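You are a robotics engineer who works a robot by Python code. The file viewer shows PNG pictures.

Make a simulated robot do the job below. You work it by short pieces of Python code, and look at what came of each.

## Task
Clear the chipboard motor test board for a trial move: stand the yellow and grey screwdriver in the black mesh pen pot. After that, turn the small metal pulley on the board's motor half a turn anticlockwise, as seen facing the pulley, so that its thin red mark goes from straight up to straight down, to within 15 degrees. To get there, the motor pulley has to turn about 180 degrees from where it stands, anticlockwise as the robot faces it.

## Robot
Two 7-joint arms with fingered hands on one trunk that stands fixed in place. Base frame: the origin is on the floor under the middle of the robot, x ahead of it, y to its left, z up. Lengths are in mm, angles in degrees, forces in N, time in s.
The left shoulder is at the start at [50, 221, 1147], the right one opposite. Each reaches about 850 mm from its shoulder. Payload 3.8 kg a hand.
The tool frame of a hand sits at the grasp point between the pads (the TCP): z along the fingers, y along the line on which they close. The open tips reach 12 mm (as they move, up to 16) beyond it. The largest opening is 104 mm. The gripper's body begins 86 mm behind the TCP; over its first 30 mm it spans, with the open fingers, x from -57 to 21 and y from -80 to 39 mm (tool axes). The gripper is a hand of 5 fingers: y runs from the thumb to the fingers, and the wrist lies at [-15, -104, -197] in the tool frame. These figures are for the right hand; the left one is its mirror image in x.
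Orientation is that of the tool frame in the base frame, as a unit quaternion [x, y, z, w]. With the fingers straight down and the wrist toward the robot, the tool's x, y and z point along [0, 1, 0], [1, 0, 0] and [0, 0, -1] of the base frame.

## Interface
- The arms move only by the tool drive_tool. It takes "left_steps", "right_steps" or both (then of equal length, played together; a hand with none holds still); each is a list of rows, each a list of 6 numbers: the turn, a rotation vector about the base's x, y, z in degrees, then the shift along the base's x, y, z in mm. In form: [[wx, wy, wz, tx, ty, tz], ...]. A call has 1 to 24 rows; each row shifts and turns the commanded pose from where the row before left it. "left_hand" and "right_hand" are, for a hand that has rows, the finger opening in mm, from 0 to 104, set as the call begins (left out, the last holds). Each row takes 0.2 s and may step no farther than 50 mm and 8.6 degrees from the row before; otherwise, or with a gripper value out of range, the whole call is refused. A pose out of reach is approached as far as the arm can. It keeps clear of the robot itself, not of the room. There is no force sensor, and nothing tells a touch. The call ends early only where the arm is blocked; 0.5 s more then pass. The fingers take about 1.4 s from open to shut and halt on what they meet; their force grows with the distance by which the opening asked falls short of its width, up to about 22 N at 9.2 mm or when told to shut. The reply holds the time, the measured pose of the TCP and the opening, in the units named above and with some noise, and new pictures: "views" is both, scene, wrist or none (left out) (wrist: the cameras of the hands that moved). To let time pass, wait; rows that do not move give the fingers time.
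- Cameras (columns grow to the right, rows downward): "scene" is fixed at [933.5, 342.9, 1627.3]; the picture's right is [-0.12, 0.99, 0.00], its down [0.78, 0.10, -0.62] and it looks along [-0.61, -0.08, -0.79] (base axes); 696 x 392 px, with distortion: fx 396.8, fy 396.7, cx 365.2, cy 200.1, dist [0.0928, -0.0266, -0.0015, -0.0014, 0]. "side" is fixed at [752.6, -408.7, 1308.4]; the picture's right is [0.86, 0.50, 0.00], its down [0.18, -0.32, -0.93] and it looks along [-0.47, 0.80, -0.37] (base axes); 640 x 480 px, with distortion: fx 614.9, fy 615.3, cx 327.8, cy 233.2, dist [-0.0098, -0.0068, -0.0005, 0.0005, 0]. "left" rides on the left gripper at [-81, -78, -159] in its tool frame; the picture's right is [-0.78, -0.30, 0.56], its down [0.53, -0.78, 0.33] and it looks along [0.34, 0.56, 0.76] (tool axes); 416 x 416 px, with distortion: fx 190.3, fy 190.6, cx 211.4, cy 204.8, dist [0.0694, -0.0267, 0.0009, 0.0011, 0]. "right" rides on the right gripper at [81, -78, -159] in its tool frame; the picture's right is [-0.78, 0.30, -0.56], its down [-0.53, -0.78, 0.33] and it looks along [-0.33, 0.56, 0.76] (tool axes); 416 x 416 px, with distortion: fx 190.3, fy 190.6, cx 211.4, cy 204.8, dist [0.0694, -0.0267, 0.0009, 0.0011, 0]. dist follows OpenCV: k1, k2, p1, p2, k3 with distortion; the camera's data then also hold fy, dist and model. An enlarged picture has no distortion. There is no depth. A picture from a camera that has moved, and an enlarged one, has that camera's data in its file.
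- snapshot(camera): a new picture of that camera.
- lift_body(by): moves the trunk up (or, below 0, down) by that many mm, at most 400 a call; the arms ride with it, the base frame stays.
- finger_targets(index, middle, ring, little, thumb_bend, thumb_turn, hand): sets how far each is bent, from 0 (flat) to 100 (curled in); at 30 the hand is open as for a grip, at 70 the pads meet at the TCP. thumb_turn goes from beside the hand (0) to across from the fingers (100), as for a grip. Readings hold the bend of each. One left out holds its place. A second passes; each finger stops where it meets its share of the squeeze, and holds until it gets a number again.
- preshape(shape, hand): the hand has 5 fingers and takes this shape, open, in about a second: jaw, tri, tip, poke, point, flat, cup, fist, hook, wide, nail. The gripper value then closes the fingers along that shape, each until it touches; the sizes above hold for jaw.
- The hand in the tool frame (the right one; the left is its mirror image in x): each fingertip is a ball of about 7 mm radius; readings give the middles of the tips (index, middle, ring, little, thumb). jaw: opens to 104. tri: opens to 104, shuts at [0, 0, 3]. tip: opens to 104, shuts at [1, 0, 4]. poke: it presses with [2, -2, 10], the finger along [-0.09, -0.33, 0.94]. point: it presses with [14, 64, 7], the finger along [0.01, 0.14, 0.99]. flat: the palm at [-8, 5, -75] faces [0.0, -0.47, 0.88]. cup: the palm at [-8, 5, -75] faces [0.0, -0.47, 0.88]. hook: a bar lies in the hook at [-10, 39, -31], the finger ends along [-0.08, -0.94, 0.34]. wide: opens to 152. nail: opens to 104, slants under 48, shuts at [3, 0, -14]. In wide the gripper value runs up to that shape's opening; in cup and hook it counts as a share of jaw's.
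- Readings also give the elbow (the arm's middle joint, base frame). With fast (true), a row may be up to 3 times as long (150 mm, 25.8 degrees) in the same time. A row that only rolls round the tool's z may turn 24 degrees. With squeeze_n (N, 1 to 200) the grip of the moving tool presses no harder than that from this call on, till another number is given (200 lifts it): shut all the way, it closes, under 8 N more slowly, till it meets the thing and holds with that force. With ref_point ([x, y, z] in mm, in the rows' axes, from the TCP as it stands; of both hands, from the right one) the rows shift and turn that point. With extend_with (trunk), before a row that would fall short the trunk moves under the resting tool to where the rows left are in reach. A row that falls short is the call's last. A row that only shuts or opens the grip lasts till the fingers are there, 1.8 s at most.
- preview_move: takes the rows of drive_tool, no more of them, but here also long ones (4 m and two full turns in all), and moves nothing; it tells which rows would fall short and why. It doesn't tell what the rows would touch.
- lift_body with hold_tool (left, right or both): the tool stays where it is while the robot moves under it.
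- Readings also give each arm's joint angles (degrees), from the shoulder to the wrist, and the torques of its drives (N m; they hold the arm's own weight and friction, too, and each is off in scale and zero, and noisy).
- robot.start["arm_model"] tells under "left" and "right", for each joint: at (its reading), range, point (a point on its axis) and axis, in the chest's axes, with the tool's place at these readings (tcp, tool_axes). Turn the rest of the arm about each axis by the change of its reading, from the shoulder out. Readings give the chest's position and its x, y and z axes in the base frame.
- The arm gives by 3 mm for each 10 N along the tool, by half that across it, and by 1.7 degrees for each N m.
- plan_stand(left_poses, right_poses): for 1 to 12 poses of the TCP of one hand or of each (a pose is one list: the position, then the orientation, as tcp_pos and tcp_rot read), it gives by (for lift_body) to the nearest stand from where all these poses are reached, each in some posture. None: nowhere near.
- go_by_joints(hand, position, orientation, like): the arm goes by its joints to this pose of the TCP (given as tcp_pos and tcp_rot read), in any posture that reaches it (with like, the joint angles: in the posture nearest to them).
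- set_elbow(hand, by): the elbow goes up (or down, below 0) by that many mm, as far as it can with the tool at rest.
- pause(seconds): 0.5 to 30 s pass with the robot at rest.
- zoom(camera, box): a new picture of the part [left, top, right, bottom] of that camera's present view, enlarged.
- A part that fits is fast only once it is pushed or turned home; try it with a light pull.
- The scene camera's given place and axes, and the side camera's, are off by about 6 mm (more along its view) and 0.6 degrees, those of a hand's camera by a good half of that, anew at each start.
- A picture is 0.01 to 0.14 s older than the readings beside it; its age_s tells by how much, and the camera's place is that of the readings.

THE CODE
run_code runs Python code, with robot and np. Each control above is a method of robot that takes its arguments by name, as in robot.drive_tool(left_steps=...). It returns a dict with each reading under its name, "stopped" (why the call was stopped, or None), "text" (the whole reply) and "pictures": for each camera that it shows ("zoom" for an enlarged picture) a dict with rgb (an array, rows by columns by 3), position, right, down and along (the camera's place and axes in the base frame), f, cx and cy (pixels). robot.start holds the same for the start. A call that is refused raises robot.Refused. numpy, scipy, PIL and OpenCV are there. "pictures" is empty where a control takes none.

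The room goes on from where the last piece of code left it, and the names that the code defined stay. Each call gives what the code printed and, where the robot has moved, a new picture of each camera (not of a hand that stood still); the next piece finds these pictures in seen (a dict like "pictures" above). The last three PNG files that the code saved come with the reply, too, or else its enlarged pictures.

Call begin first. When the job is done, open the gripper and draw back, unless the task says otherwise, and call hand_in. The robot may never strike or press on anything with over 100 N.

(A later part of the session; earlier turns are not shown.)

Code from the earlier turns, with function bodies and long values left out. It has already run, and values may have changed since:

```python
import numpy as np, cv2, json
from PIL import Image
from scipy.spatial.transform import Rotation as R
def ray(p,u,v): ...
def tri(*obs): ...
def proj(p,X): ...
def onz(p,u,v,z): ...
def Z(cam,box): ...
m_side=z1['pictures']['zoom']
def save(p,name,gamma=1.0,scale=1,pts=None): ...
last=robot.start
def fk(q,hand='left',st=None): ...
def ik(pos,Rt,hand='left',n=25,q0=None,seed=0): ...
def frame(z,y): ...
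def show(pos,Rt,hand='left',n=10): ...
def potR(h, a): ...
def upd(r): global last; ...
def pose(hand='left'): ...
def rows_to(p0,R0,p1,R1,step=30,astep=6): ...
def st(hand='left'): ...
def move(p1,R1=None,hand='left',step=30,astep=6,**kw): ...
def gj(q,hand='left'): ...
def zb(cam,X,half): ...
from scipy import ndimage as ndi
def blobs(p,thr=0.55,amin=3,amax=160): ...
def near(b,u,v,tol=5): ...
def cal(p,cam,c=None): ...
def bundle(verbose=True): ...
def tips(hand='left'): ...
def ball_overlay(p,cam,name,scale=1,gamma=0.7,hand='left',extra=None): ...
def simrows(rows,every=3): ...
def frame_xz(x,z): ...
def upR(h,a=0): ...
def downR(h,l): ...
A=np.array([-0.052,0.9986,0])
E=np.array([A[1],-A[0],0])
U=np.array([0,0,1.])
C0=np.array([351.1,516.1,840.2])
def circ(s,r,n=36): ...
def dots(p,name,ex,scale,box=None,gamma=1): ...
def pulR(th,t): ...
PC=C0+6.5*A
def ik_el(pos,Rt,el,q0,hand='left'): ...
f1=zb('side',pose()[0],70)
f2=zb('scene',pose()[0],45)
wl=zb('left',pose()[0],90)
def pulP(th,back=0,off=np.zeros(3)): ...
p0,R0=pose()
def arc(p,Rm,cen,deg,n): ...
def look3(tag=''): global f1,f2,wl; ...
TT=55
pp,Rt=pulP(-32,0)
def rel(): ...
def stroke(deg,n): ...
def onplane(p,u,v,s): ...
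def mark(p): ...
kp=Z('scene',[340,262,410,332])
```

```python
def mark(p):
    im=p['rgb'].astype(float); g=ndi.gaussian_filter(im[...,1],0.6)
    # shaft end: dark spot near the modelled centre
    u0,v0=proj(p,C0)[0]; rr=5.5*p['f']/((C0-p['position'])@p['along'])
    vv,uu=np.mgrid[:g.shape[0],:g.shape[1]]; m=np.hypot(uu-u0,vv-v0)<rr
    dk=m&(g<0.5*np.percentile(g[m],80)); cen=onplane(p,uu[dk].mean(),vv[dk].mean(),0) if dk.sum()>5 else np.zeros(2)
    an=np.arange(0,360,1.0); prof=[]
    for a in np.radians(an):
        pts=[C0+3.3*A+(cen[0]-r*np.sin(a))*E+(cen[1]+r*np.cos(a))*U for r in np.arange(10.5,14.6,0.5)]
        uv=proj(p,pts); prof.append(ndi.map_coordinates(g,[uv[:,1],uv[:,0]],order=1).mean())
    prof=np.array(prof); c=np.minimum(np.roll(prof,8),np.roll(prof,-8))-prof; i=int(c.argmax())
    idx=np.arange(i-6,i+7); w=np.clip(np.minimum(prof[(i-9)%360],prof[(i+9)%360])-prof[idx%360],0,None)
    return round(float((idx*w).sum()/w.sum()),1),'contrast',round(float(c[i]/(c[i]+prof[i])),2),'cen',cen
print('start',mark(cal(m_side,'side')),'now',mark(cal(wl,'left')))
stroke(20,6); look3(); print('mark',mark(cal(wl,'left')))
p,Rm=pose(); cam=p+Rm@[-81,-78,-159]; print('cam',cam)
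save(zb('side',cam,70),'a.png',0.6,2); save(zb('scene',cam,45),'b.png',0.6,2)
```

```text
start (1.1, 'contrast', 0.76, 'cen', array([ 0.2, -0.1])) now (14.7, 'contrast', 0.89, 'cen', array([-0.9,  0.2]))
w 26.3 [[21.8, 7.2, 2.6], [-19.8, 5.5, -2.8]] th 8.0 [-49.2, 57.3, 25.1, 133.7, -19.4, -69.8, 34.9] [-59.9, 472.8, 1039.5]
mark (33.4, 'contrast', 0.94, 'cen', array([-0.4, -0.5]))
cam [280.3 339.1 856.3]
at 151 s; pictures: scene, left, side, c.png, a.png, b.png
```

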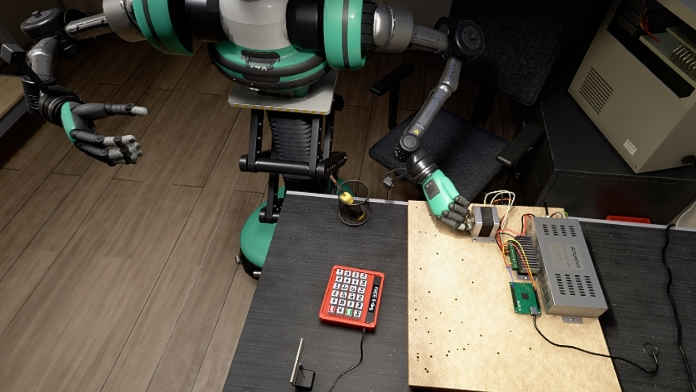

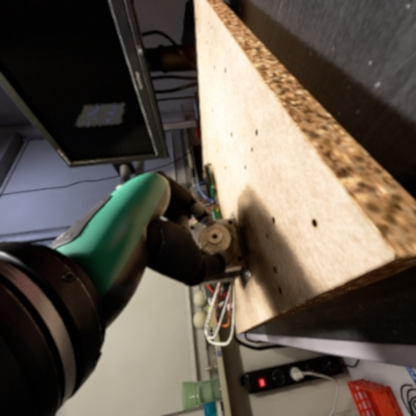

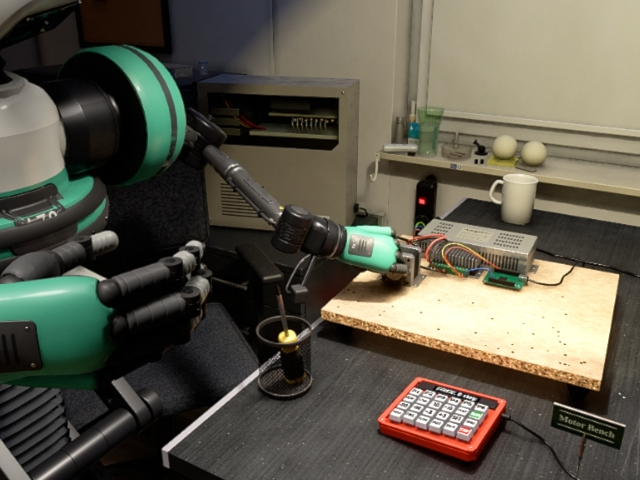

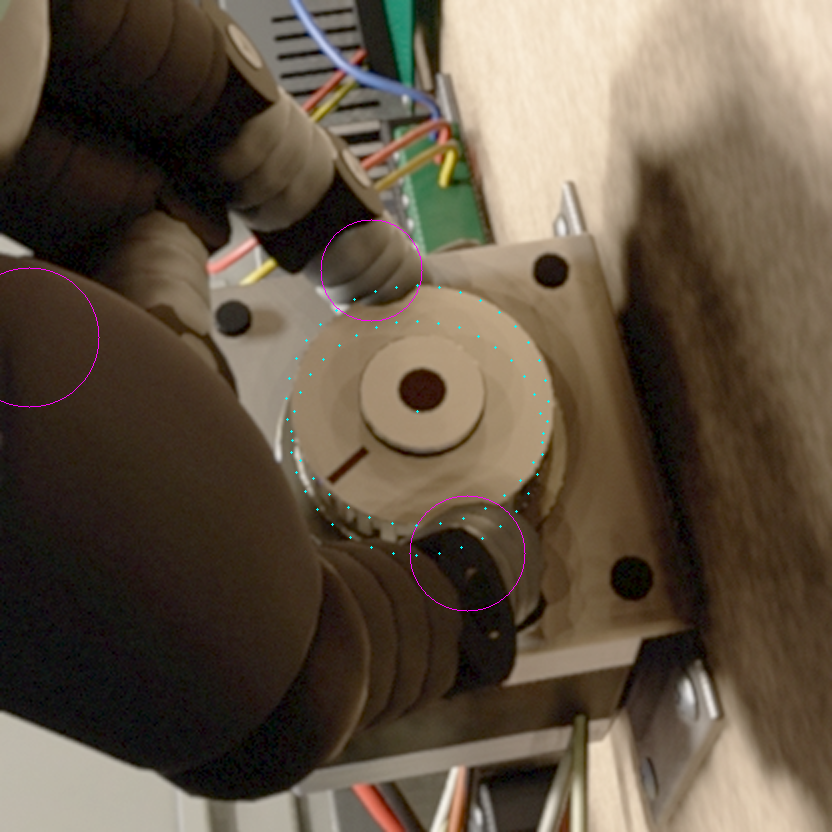

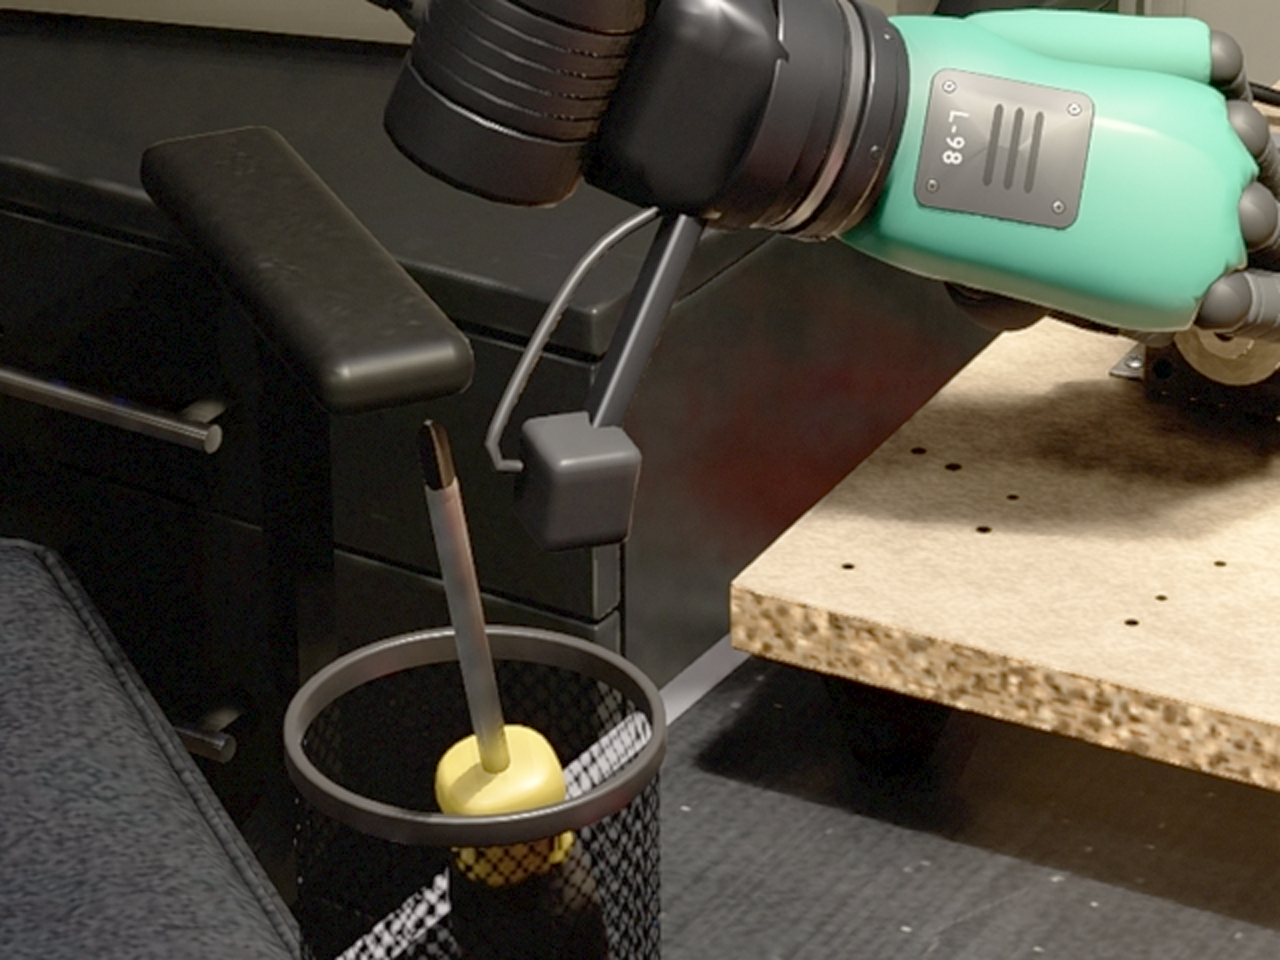

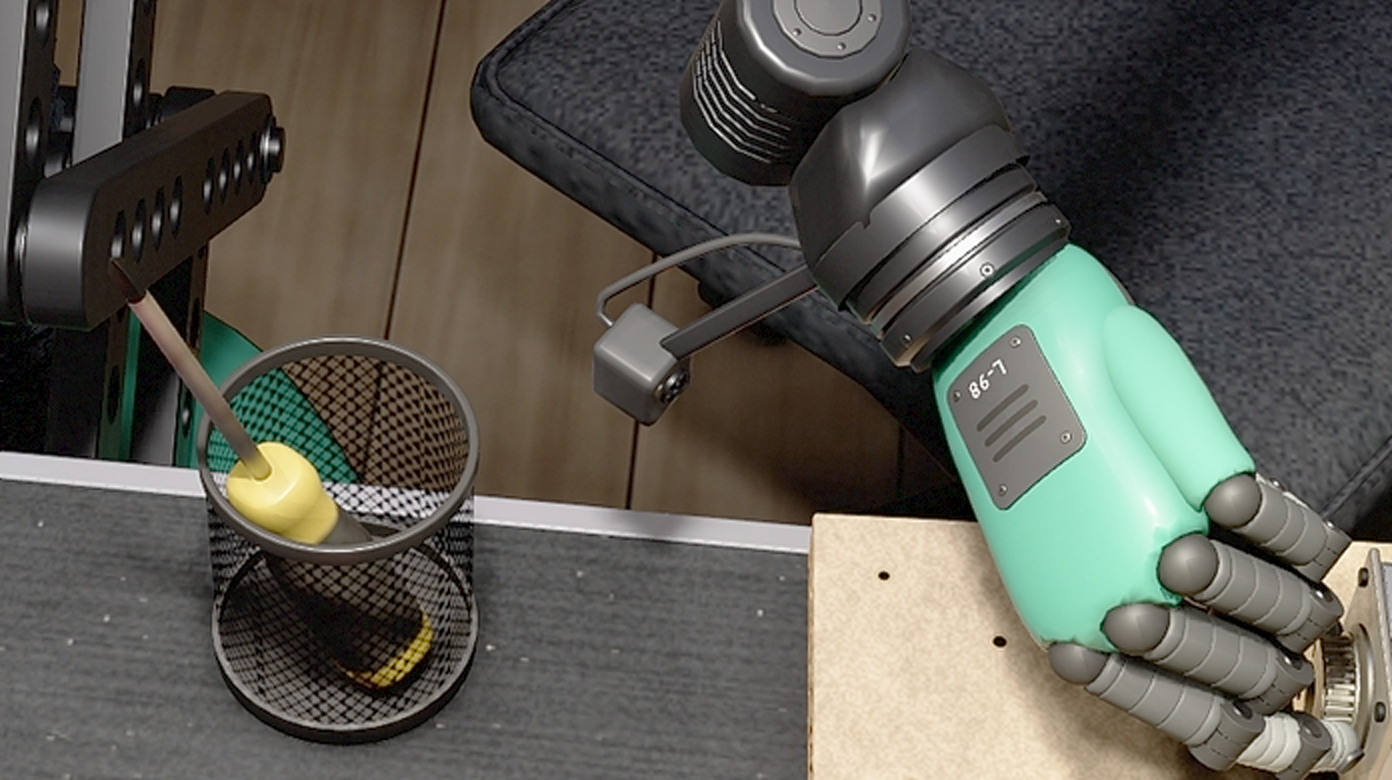

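```python
def wm():
    global wl
    wl=zb('left',PC,50); return mark(cal(wl,'left'))
def centre(s=6.0):
    p,Rm=pose(); e=(C0+s*A)-(p+3.5*Rm[:,2])
    if np.linalg.norm(e)>0.8: upd(robot.drive_tool(left_steps=[[0,0,0,*e]]))
    print('centred',rel())
stroke(20,6); print('mark',wm())
r=upd(robot.drive_tool(left_steps=[[0]*6]*4,left_hand=44)); print('open',last['left_width'],rel(),wm())
r=upd(robot.drive_tool(left_steps=[[0,0,0,*(-3*A)]]))
stroke(-60,14); print('mark',wm())
centre(); look3()
```

```text
w 26.1 [[18.3, 7.4, 7.8], [-17.2, 5.7, -9.6]] th 27.7 [-48.3, 48.8, 17.6, 130.1, -47.4, -63.8, 57.7] [-92.1, 446.9, 1017.6]
mark (52.3, 'contrast', 0.94, 'cen', array([ 0.5, -0.2]))
open 46.2 [[26.9, 6.5, 13.6], [-26.0, 5.8, -14.5]] (52.2, 'contrast', 0.94, 'cen', array([ 0.4, -0.2]))
w 46.2 [[26.3, 3.3, -16.4], [-24.4, 2.8, 15.4]] th -32.4 [-34.9, 88.0, 18.3, 123.2, 31.5, -86.7, 13.9] [73.0, 514.9, 1122.6]
mark (53.4, 'contrast', 0.77, 'cen', array([-0.1, -0.3]))
centred [[23.4, 3.9, -14.8], [-27.4, 3.5, 16.9]]
at 159 s; pictures: scene, left, side, a.png, b.png, c.png
```

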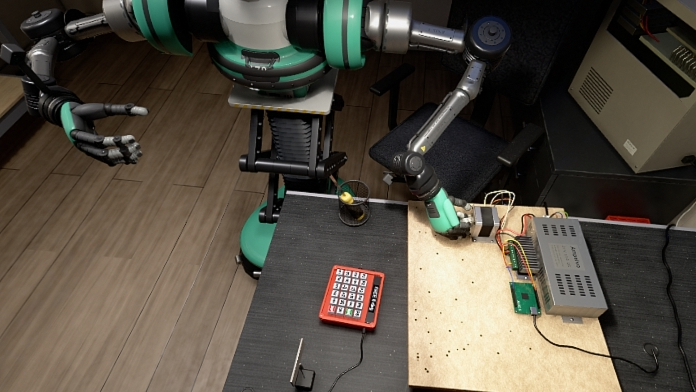

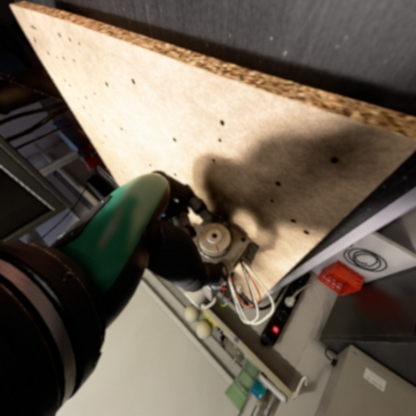

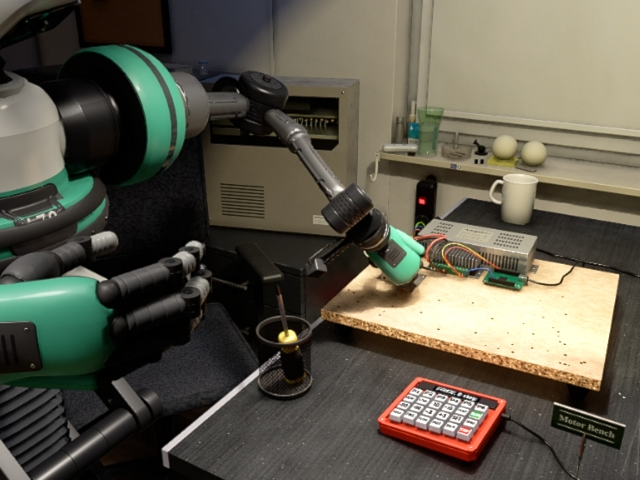

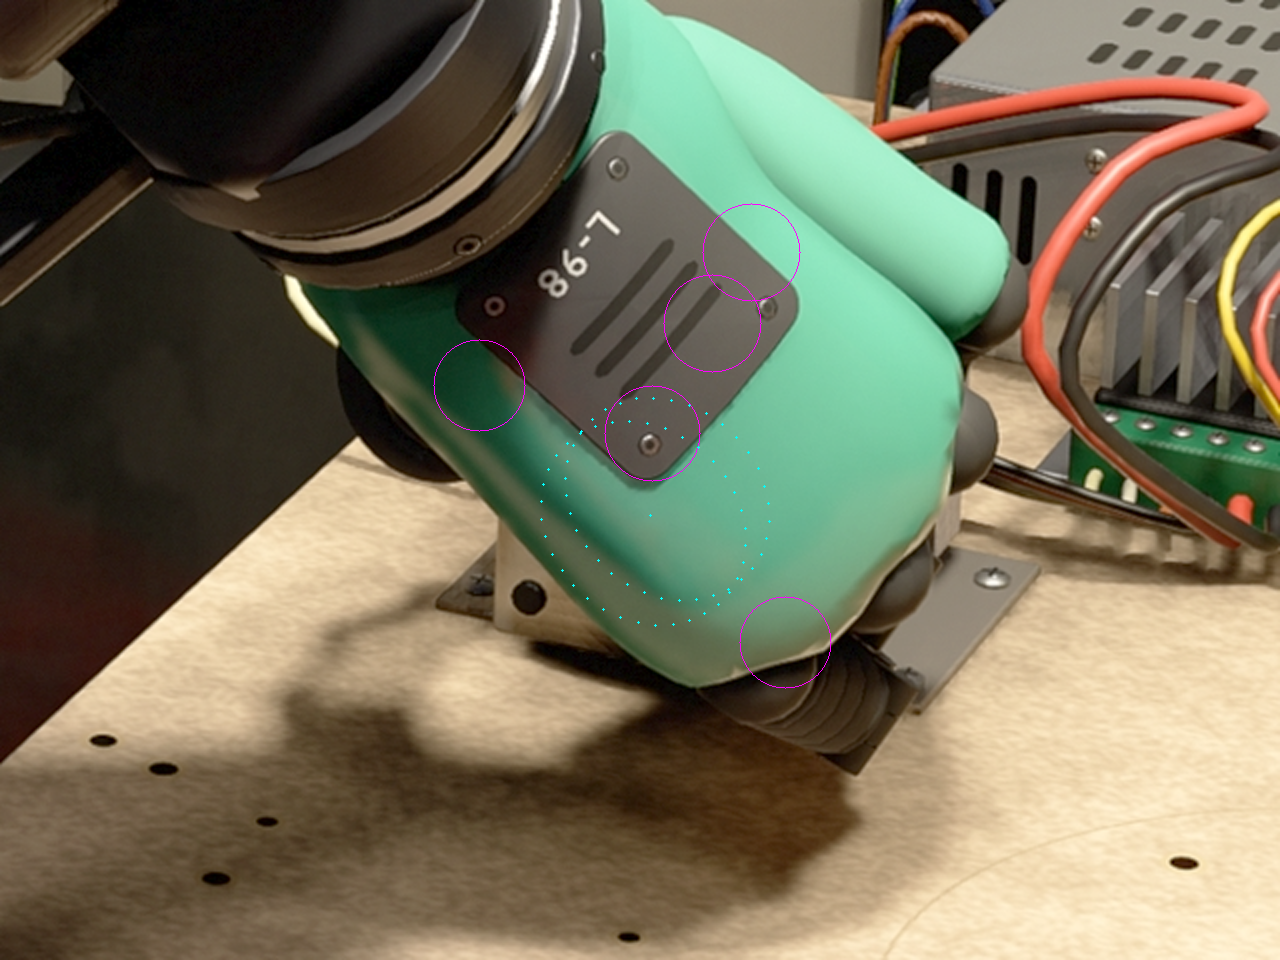

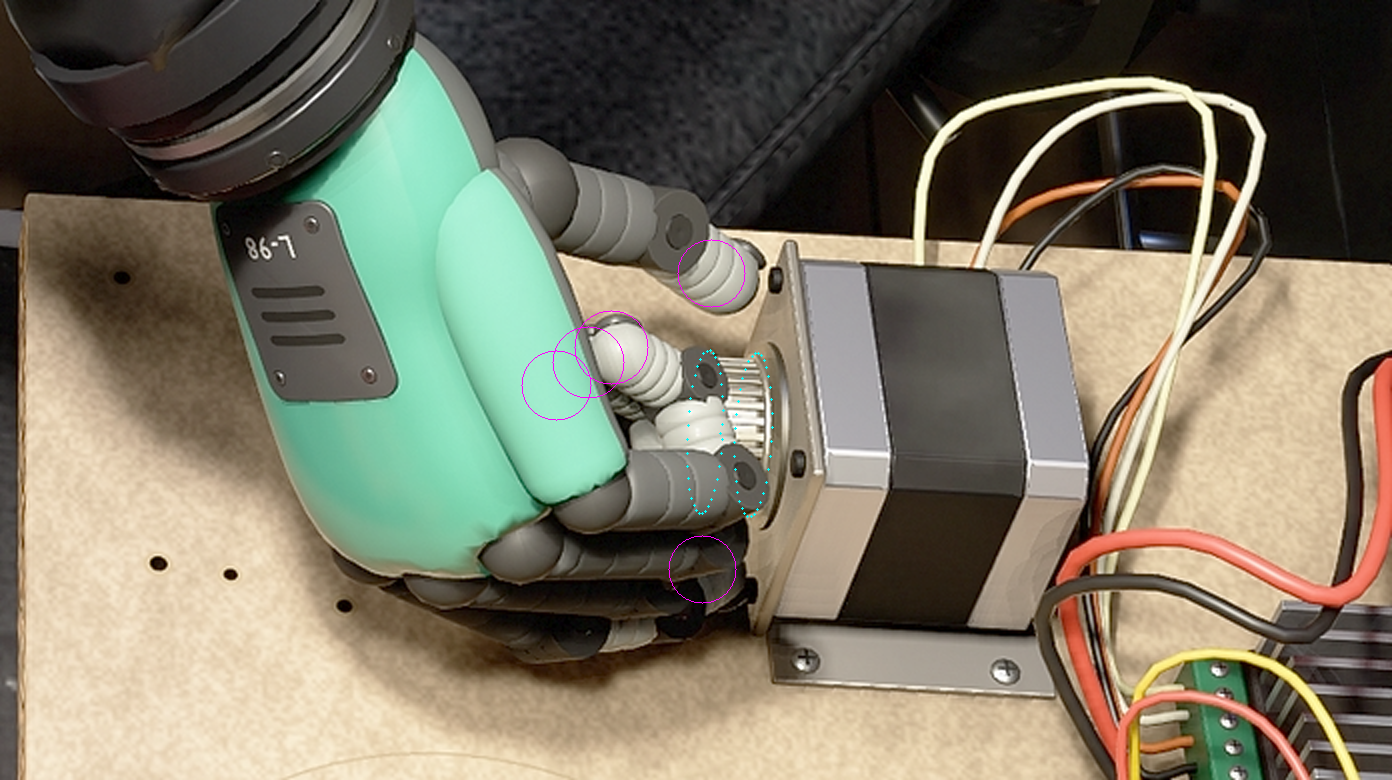

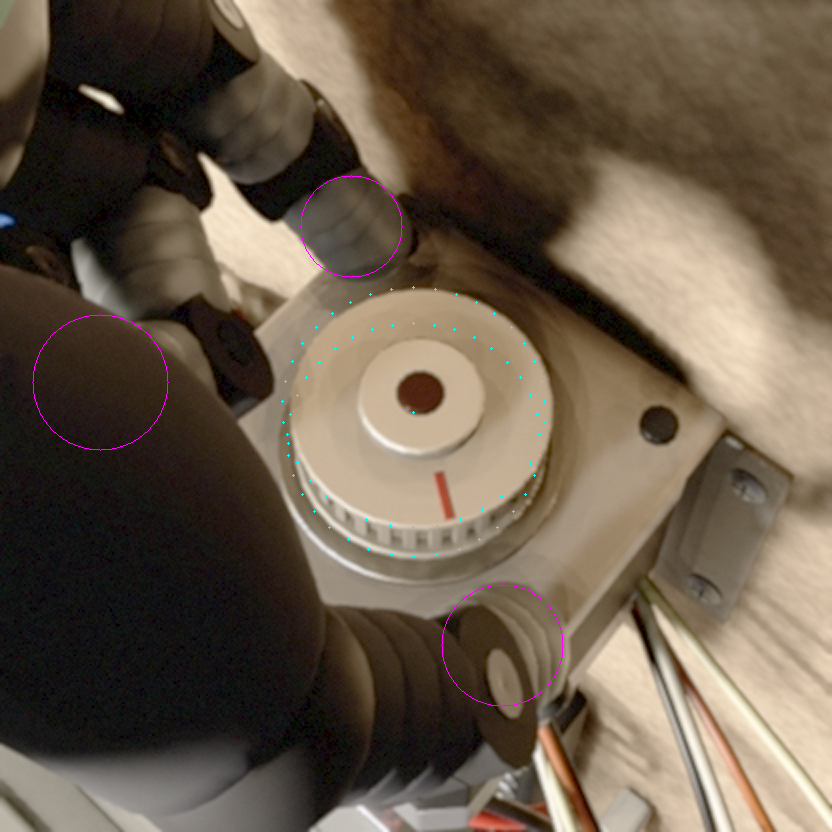

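```python
r=upd(robot.drive_tool(left_steps=[[0,0,0,*(1.6*E+0.5*A-0.9*U)]])); print(rel())
r=upd(robot.drive_tool(left_steps=[[0]*6]*7,left_hand=0,squeeze_n=10)); print('w',last['left_width'],rel(),wm())
stroke(30,8); print('mark',wm())
stroke(30,8); print('mark',wm())
r=upd(robot.drive_tool(left_steps=[[0]*6]*4,left_hand=44)); print('open',last['left_width'],rel(),wm())
r=upd(robot.drive_tool(left_steps=[[0,0,0,*(-3*A)]]))
stroke(-60,14); print('mark',wm())
r=upd(robot.drive_tool(left_steps=[[0,0,0,*(3*A)]])); print(rel())
look3()
```

```text
[[26.1, 5.6, -14.8], [-24.6, 4.9, 17.0]]
w 26.9 [[17.8, 5.7, -9.8], [-17.3, 4.9, 13.2]] (53.6, 'contrast', 0.79, 'cen', array([-0.8, -1.3]))
w 26.5 [[18.3, 6.6, -1.1], [-20.7, 6.1, 2.9]] th -2.3 [-46.1, 61.7, 26.8, 133.3, -5.7, -75.4, 24.4] [-34.0, 483.9, 1049.2]
mark (78.7, 'contrast', 0.92, 'cen', array([-0.8, -0.4]))
w 26.5 [[15.7, 5.7, 8.5], [-20.1, 4.5, -8.7]] th 27.6 [-47.2, 45.5, 18.2, 130.7, -47.8, -61.7, 54.9] [-94.9, 435.3, 1005.5]
mark (108.6, 'contrast', 0.92, 'cen', array([ 1.1, -1.8]))
open 44.3 [[24.0, 6.2, 12.8], [-27.9, 5.1, -14.1]] (108.7, 'contrast', 0.93, 'cen', array([0.1, 0. ]))
w 44.0 [[23.2, 4.9, -13.3], [-26.2, 3.9, 17.9]] th -32.1 [-30.7, 85.6, 15.3, 123.5, 30.3, -87.6, 12.0] [65.4, 513.5, 1112.1]
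mark (109.6, 'contrast', 0.79, 'cen', array([0.3, 0.2]))
[[24.8, 5.1, -13.2], [-24.6, 4.1, 18.0]]
at 172 s; pictures: scene, side, a.png, b.png, c.png
```

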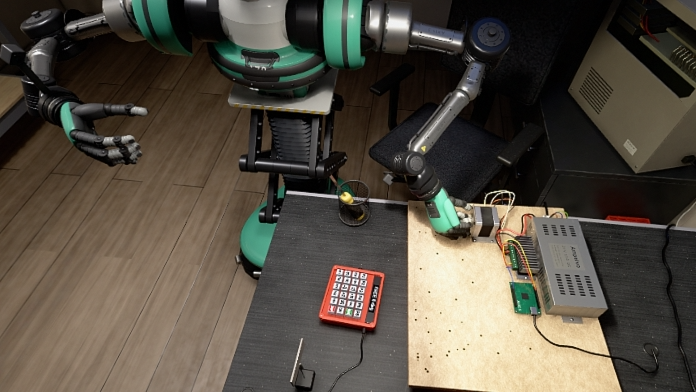

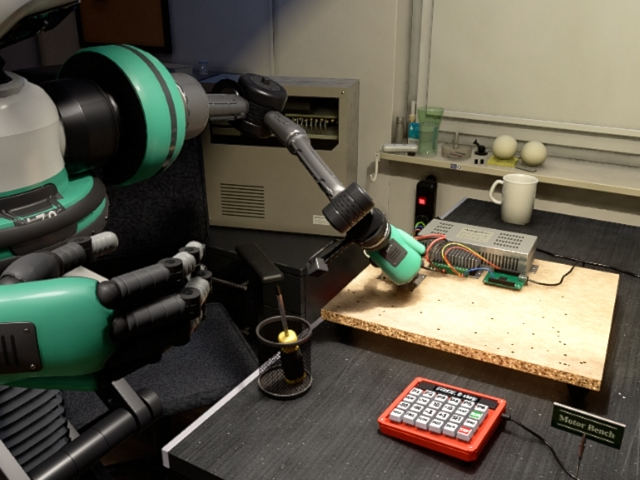

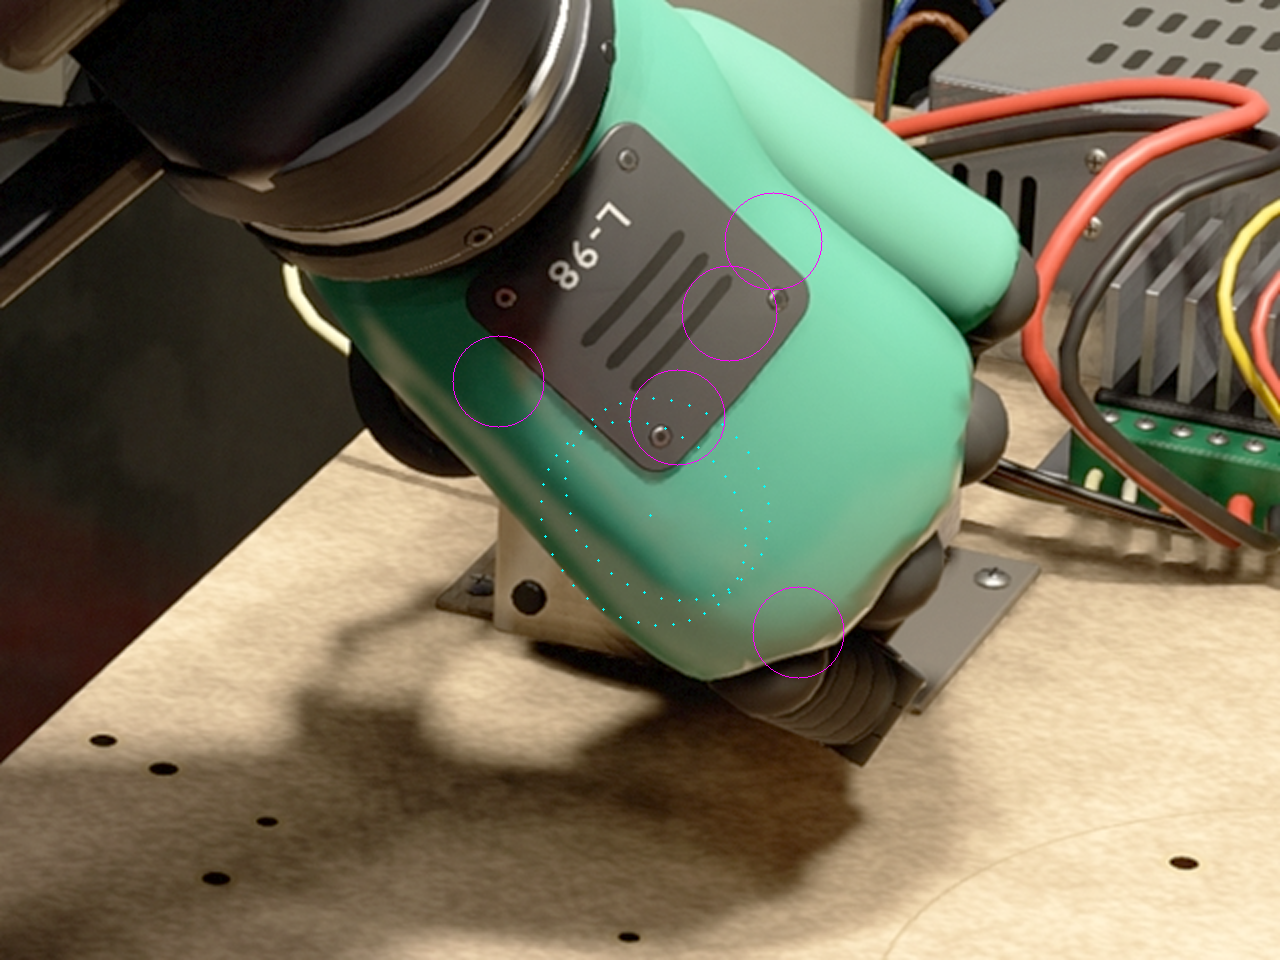

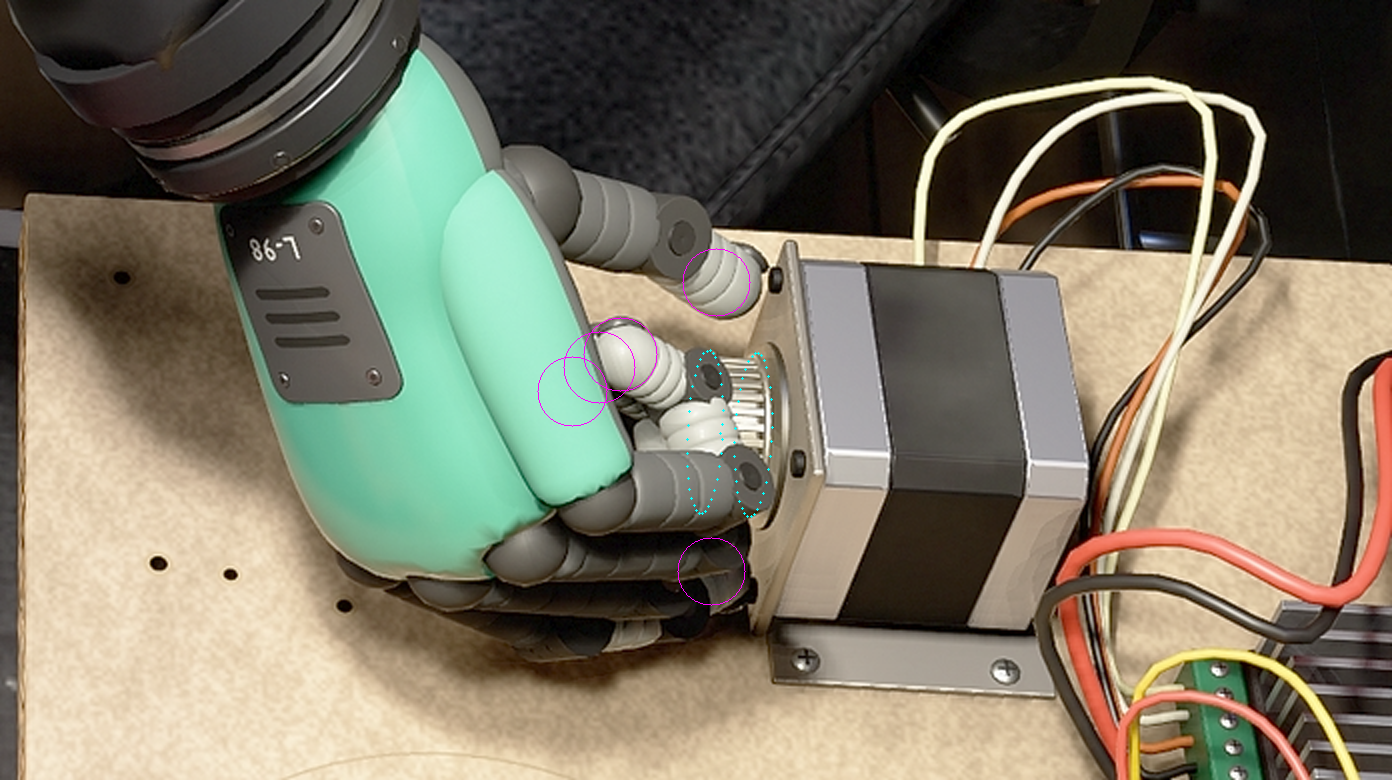

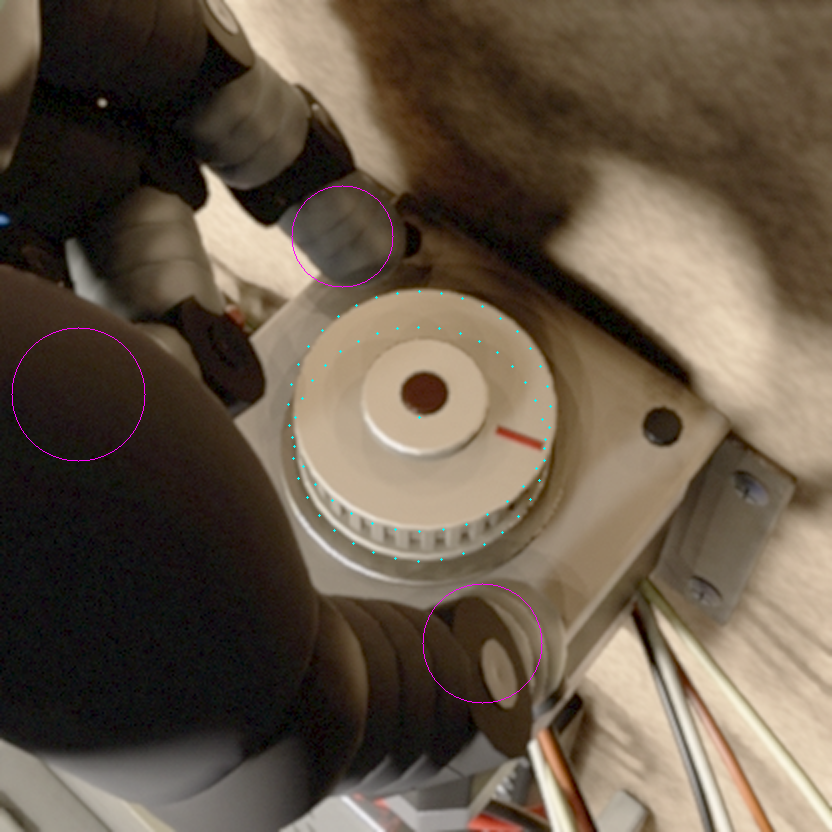

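```python
r=upd(robot.drive_tool(left_steps=[[0,0,0,*(-2.0*U)]])); print(rel())
r=upd(robot.drive_tool(left_steps=[[0]*6]*7,left_hand=0,squeeze_n=10)); print('w',last['left_width'],rel(),wm())
stroke(45,12); print('mark',wm())
r=upd(robot.drive_tool(left_steps=[[0]*6]*4,left_hand=44)); print('open',last['left_width'],rel(),wm())
r=upd(robot.drive_tool(left_steps=[[0,0,0,*(-3*A)]]))
stroke(-40,10); print('mark',wm())
r=upd(robot.drive_tool(left_steps=[[0,0,0,*(3*A)]])); print(rel())
look3()
```

```text
[[23.2, 6.3, -16.1], [-26.6, 4.9, 14.5]]
w 25.9 [[14.9, 5.7, -12.8], [-18.5, 5.3, 8.4]] (109.8, 'contrast', 0.79, 'cen', array([-0.2, -0.3]))
w 24.5 [[18.0, 5.8, 2.4], [-21.6, 5.3, -5.2]] th 12.5 [-46.0, 50.7, 22.3, 133.3, -26.7, -66.3, 35.5] [-74.2, 455.0, 1013.6]
mark (148.4, 'contrast', 0.87, 'cen', array([ 1.8, -0.3]))
open 45.4 [[28.6, 6.8, 5.6], [-30.0, 6.4, -6.3]] (148.4, 'contrast', 0.86, 'cen', array([-1.2, -0.4]))
w 45.3 [[25.9, 4.6, -17.1], [-26.4, 4.1, 10.8]] th -27.1 [-28.7, 77.7, 14.4, 125.2, 21.7, -87.5, 10.6] [40.5, 505.9, 1080.9]
mark (148.2, 'contrast', 0.88, 'cen', array([ 0.2, -0.4]))
[[24.9, 6.2, -16.8], [-27.5, 5.8, 11.1]]
at 183 s; pictures: scene, left, side, a.png, b.png, c.png
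```

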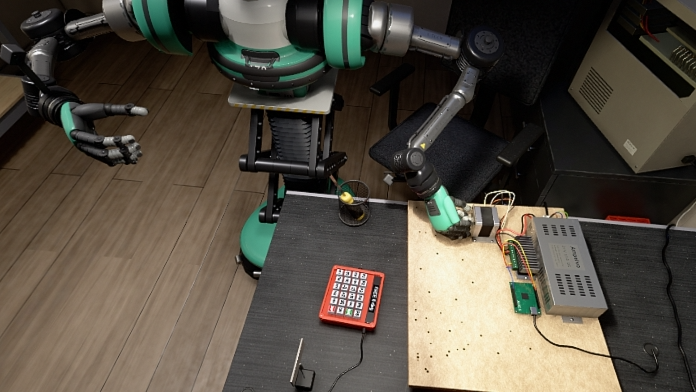

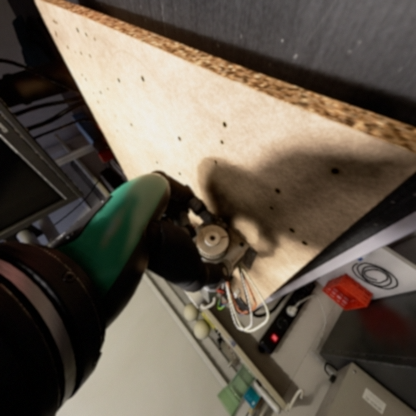

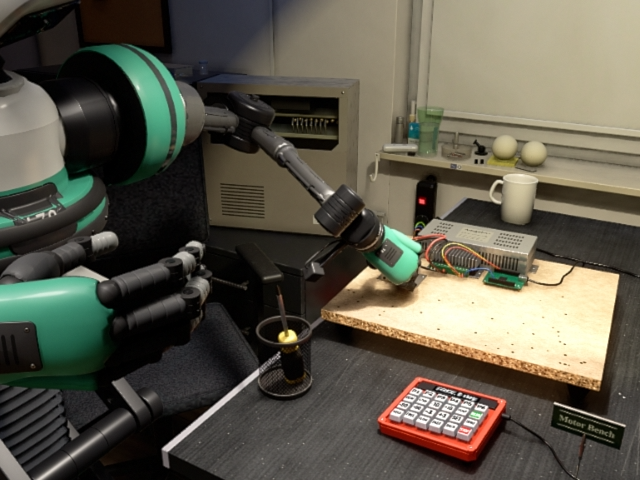

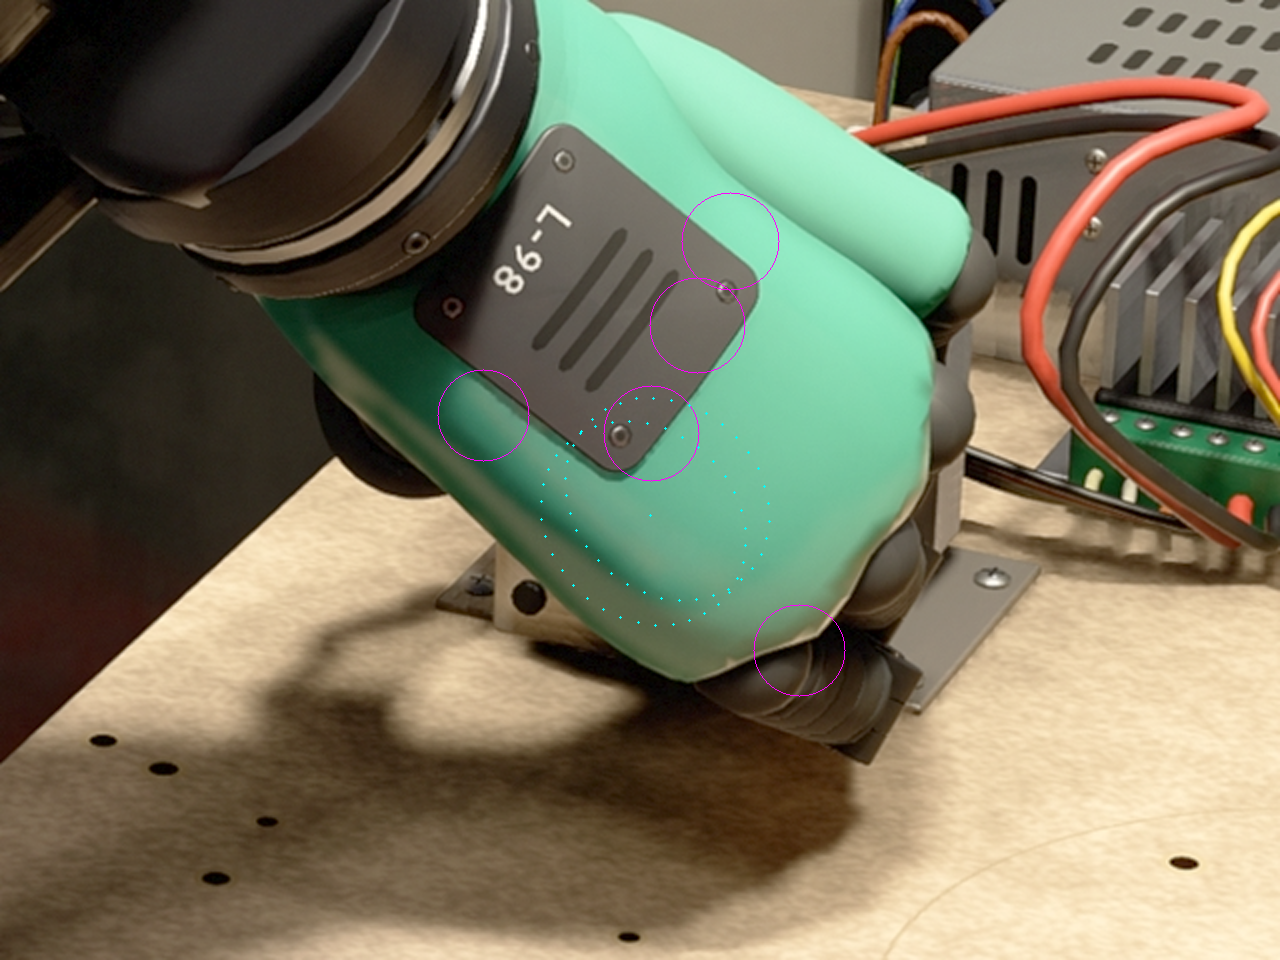

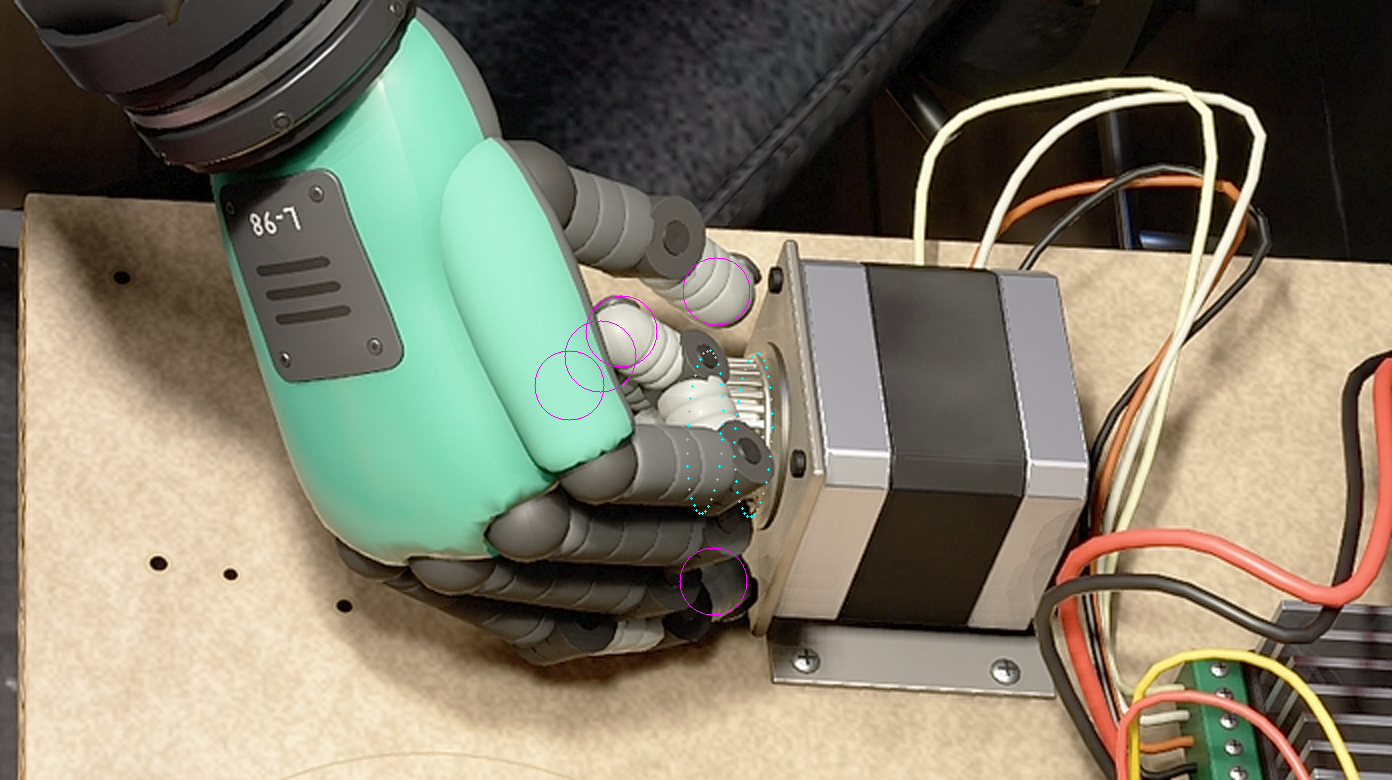

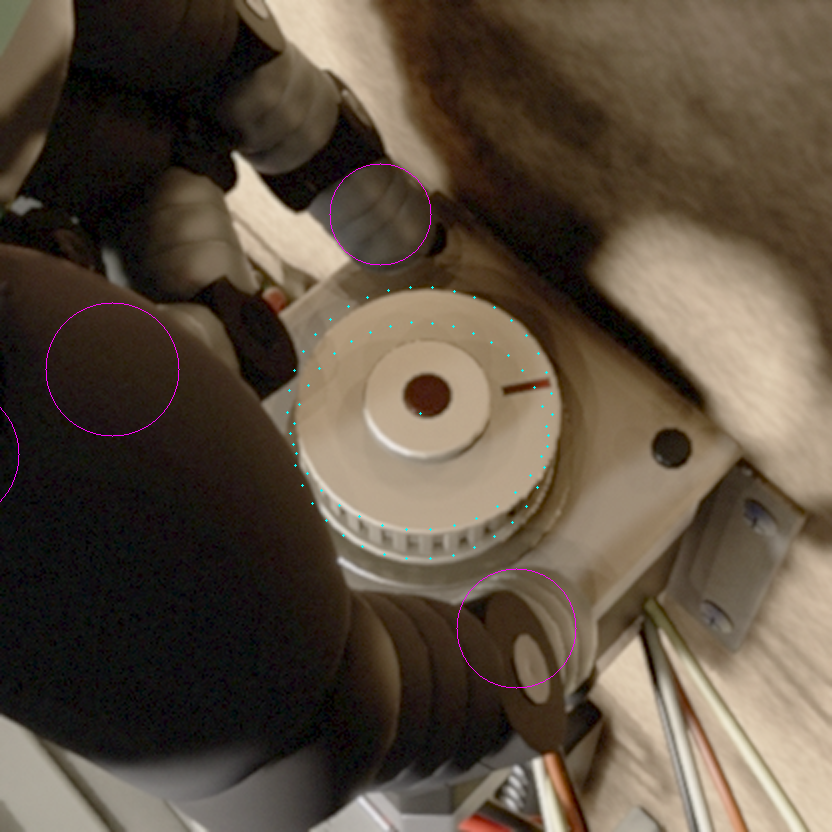

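```python
r=upd(robot.drive_tool(left_steps=[[0,0,0,*(1.2*E+2.5*U)]])); print(rel())
r=upd(robot.drive_tool(left_steps=[[0]*6]*7,left_hand=0,squeeze_n=10)); print('w',last['left_width'],rel(),wm())
stroke(28,8); m=wm(); print('mark',m)
for k in range(2):
    rem=180.5-m[0]
    if 1.5<rem<20:
        stroke(rem,4); m=wm(); print('mark',m)
r=upd(robot.drive_tool(left_steps=[[0]*6]*4,left_hand=46)); print('open',last['left_width'],rel(),wm())
r=upd(robot.drive_tool(left_steps=[[0,0,0,*(-6*A+1*U)]]*4)); print(wm())
r=upd(robot.drive_tool(left_steps=[[0,0,0,6,-2,20]]*7)); st()
g=Z('side',[360,220,460,300]); print('side',mark(cal(g,'side')))
save(g,'a.png',1,2); save(wl,'b.png',0.6,2)
```

```text
[[26.1, 5.8, -12.7], [-26.3, 4.7, 14.6]]
w 27.6 [[17.9, 6.3, -8.1], [-18.5, 5.3, 9.4]] (148.4, 'contrast', 0.9, 'cen', array([0.4, 0. ]))
w 26.9 [[20.5, 6.2, 1.9], [-21.3, 5.2, 0.9]] th 0.7 [-42.6, 56.2, 23.7, 133.0, -11.2, -72.8, 23.0] [-52.1, 469.6, 1024.9]
mark (172.1, 'contrast', 0.84, 'cen', array([ 0.3, -0.8]))
w 29.6 [[18.9, 7.5, 3.7], [-22.4, 6.8, -3.4]] th 9.1 [-45.9, 51.9, 24.1, 134.0, -21.6, -67.6, 30.9] [-69.6, 458.1, 1016.2]
mark (181.2, 'contrast', 0.84, 'cen', array([-0.2, -1.2]))
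open 46.0 [[30.1, 8.0, 4.4], [-30.6, 6.2, -5.1]] (181.3, 'contrast', 0.85, 'cen', array([-0.6, -1.2]))
(181.1, 'contrast', 0.83, 'cen', array([ 0.2, -0.1]))
left tcp [396.2 478.3 986.3] z [0.044, 0.823, -0.566] y [0.986, 0.054, 0.155] w 45.6 
  q [-26.7, 63.9, 29.1, 142.4, 1.9, -88.7, 17.0] elbow [5.5, 490.4, 1039.0] chest [10.6, 1.0, 1153.0]
side (178.6, 'contrast', 0.94, 'cen', array([ 0.2, -0.1]))
at 194 s; pictures: scene, left, side, a.png, b.png
```

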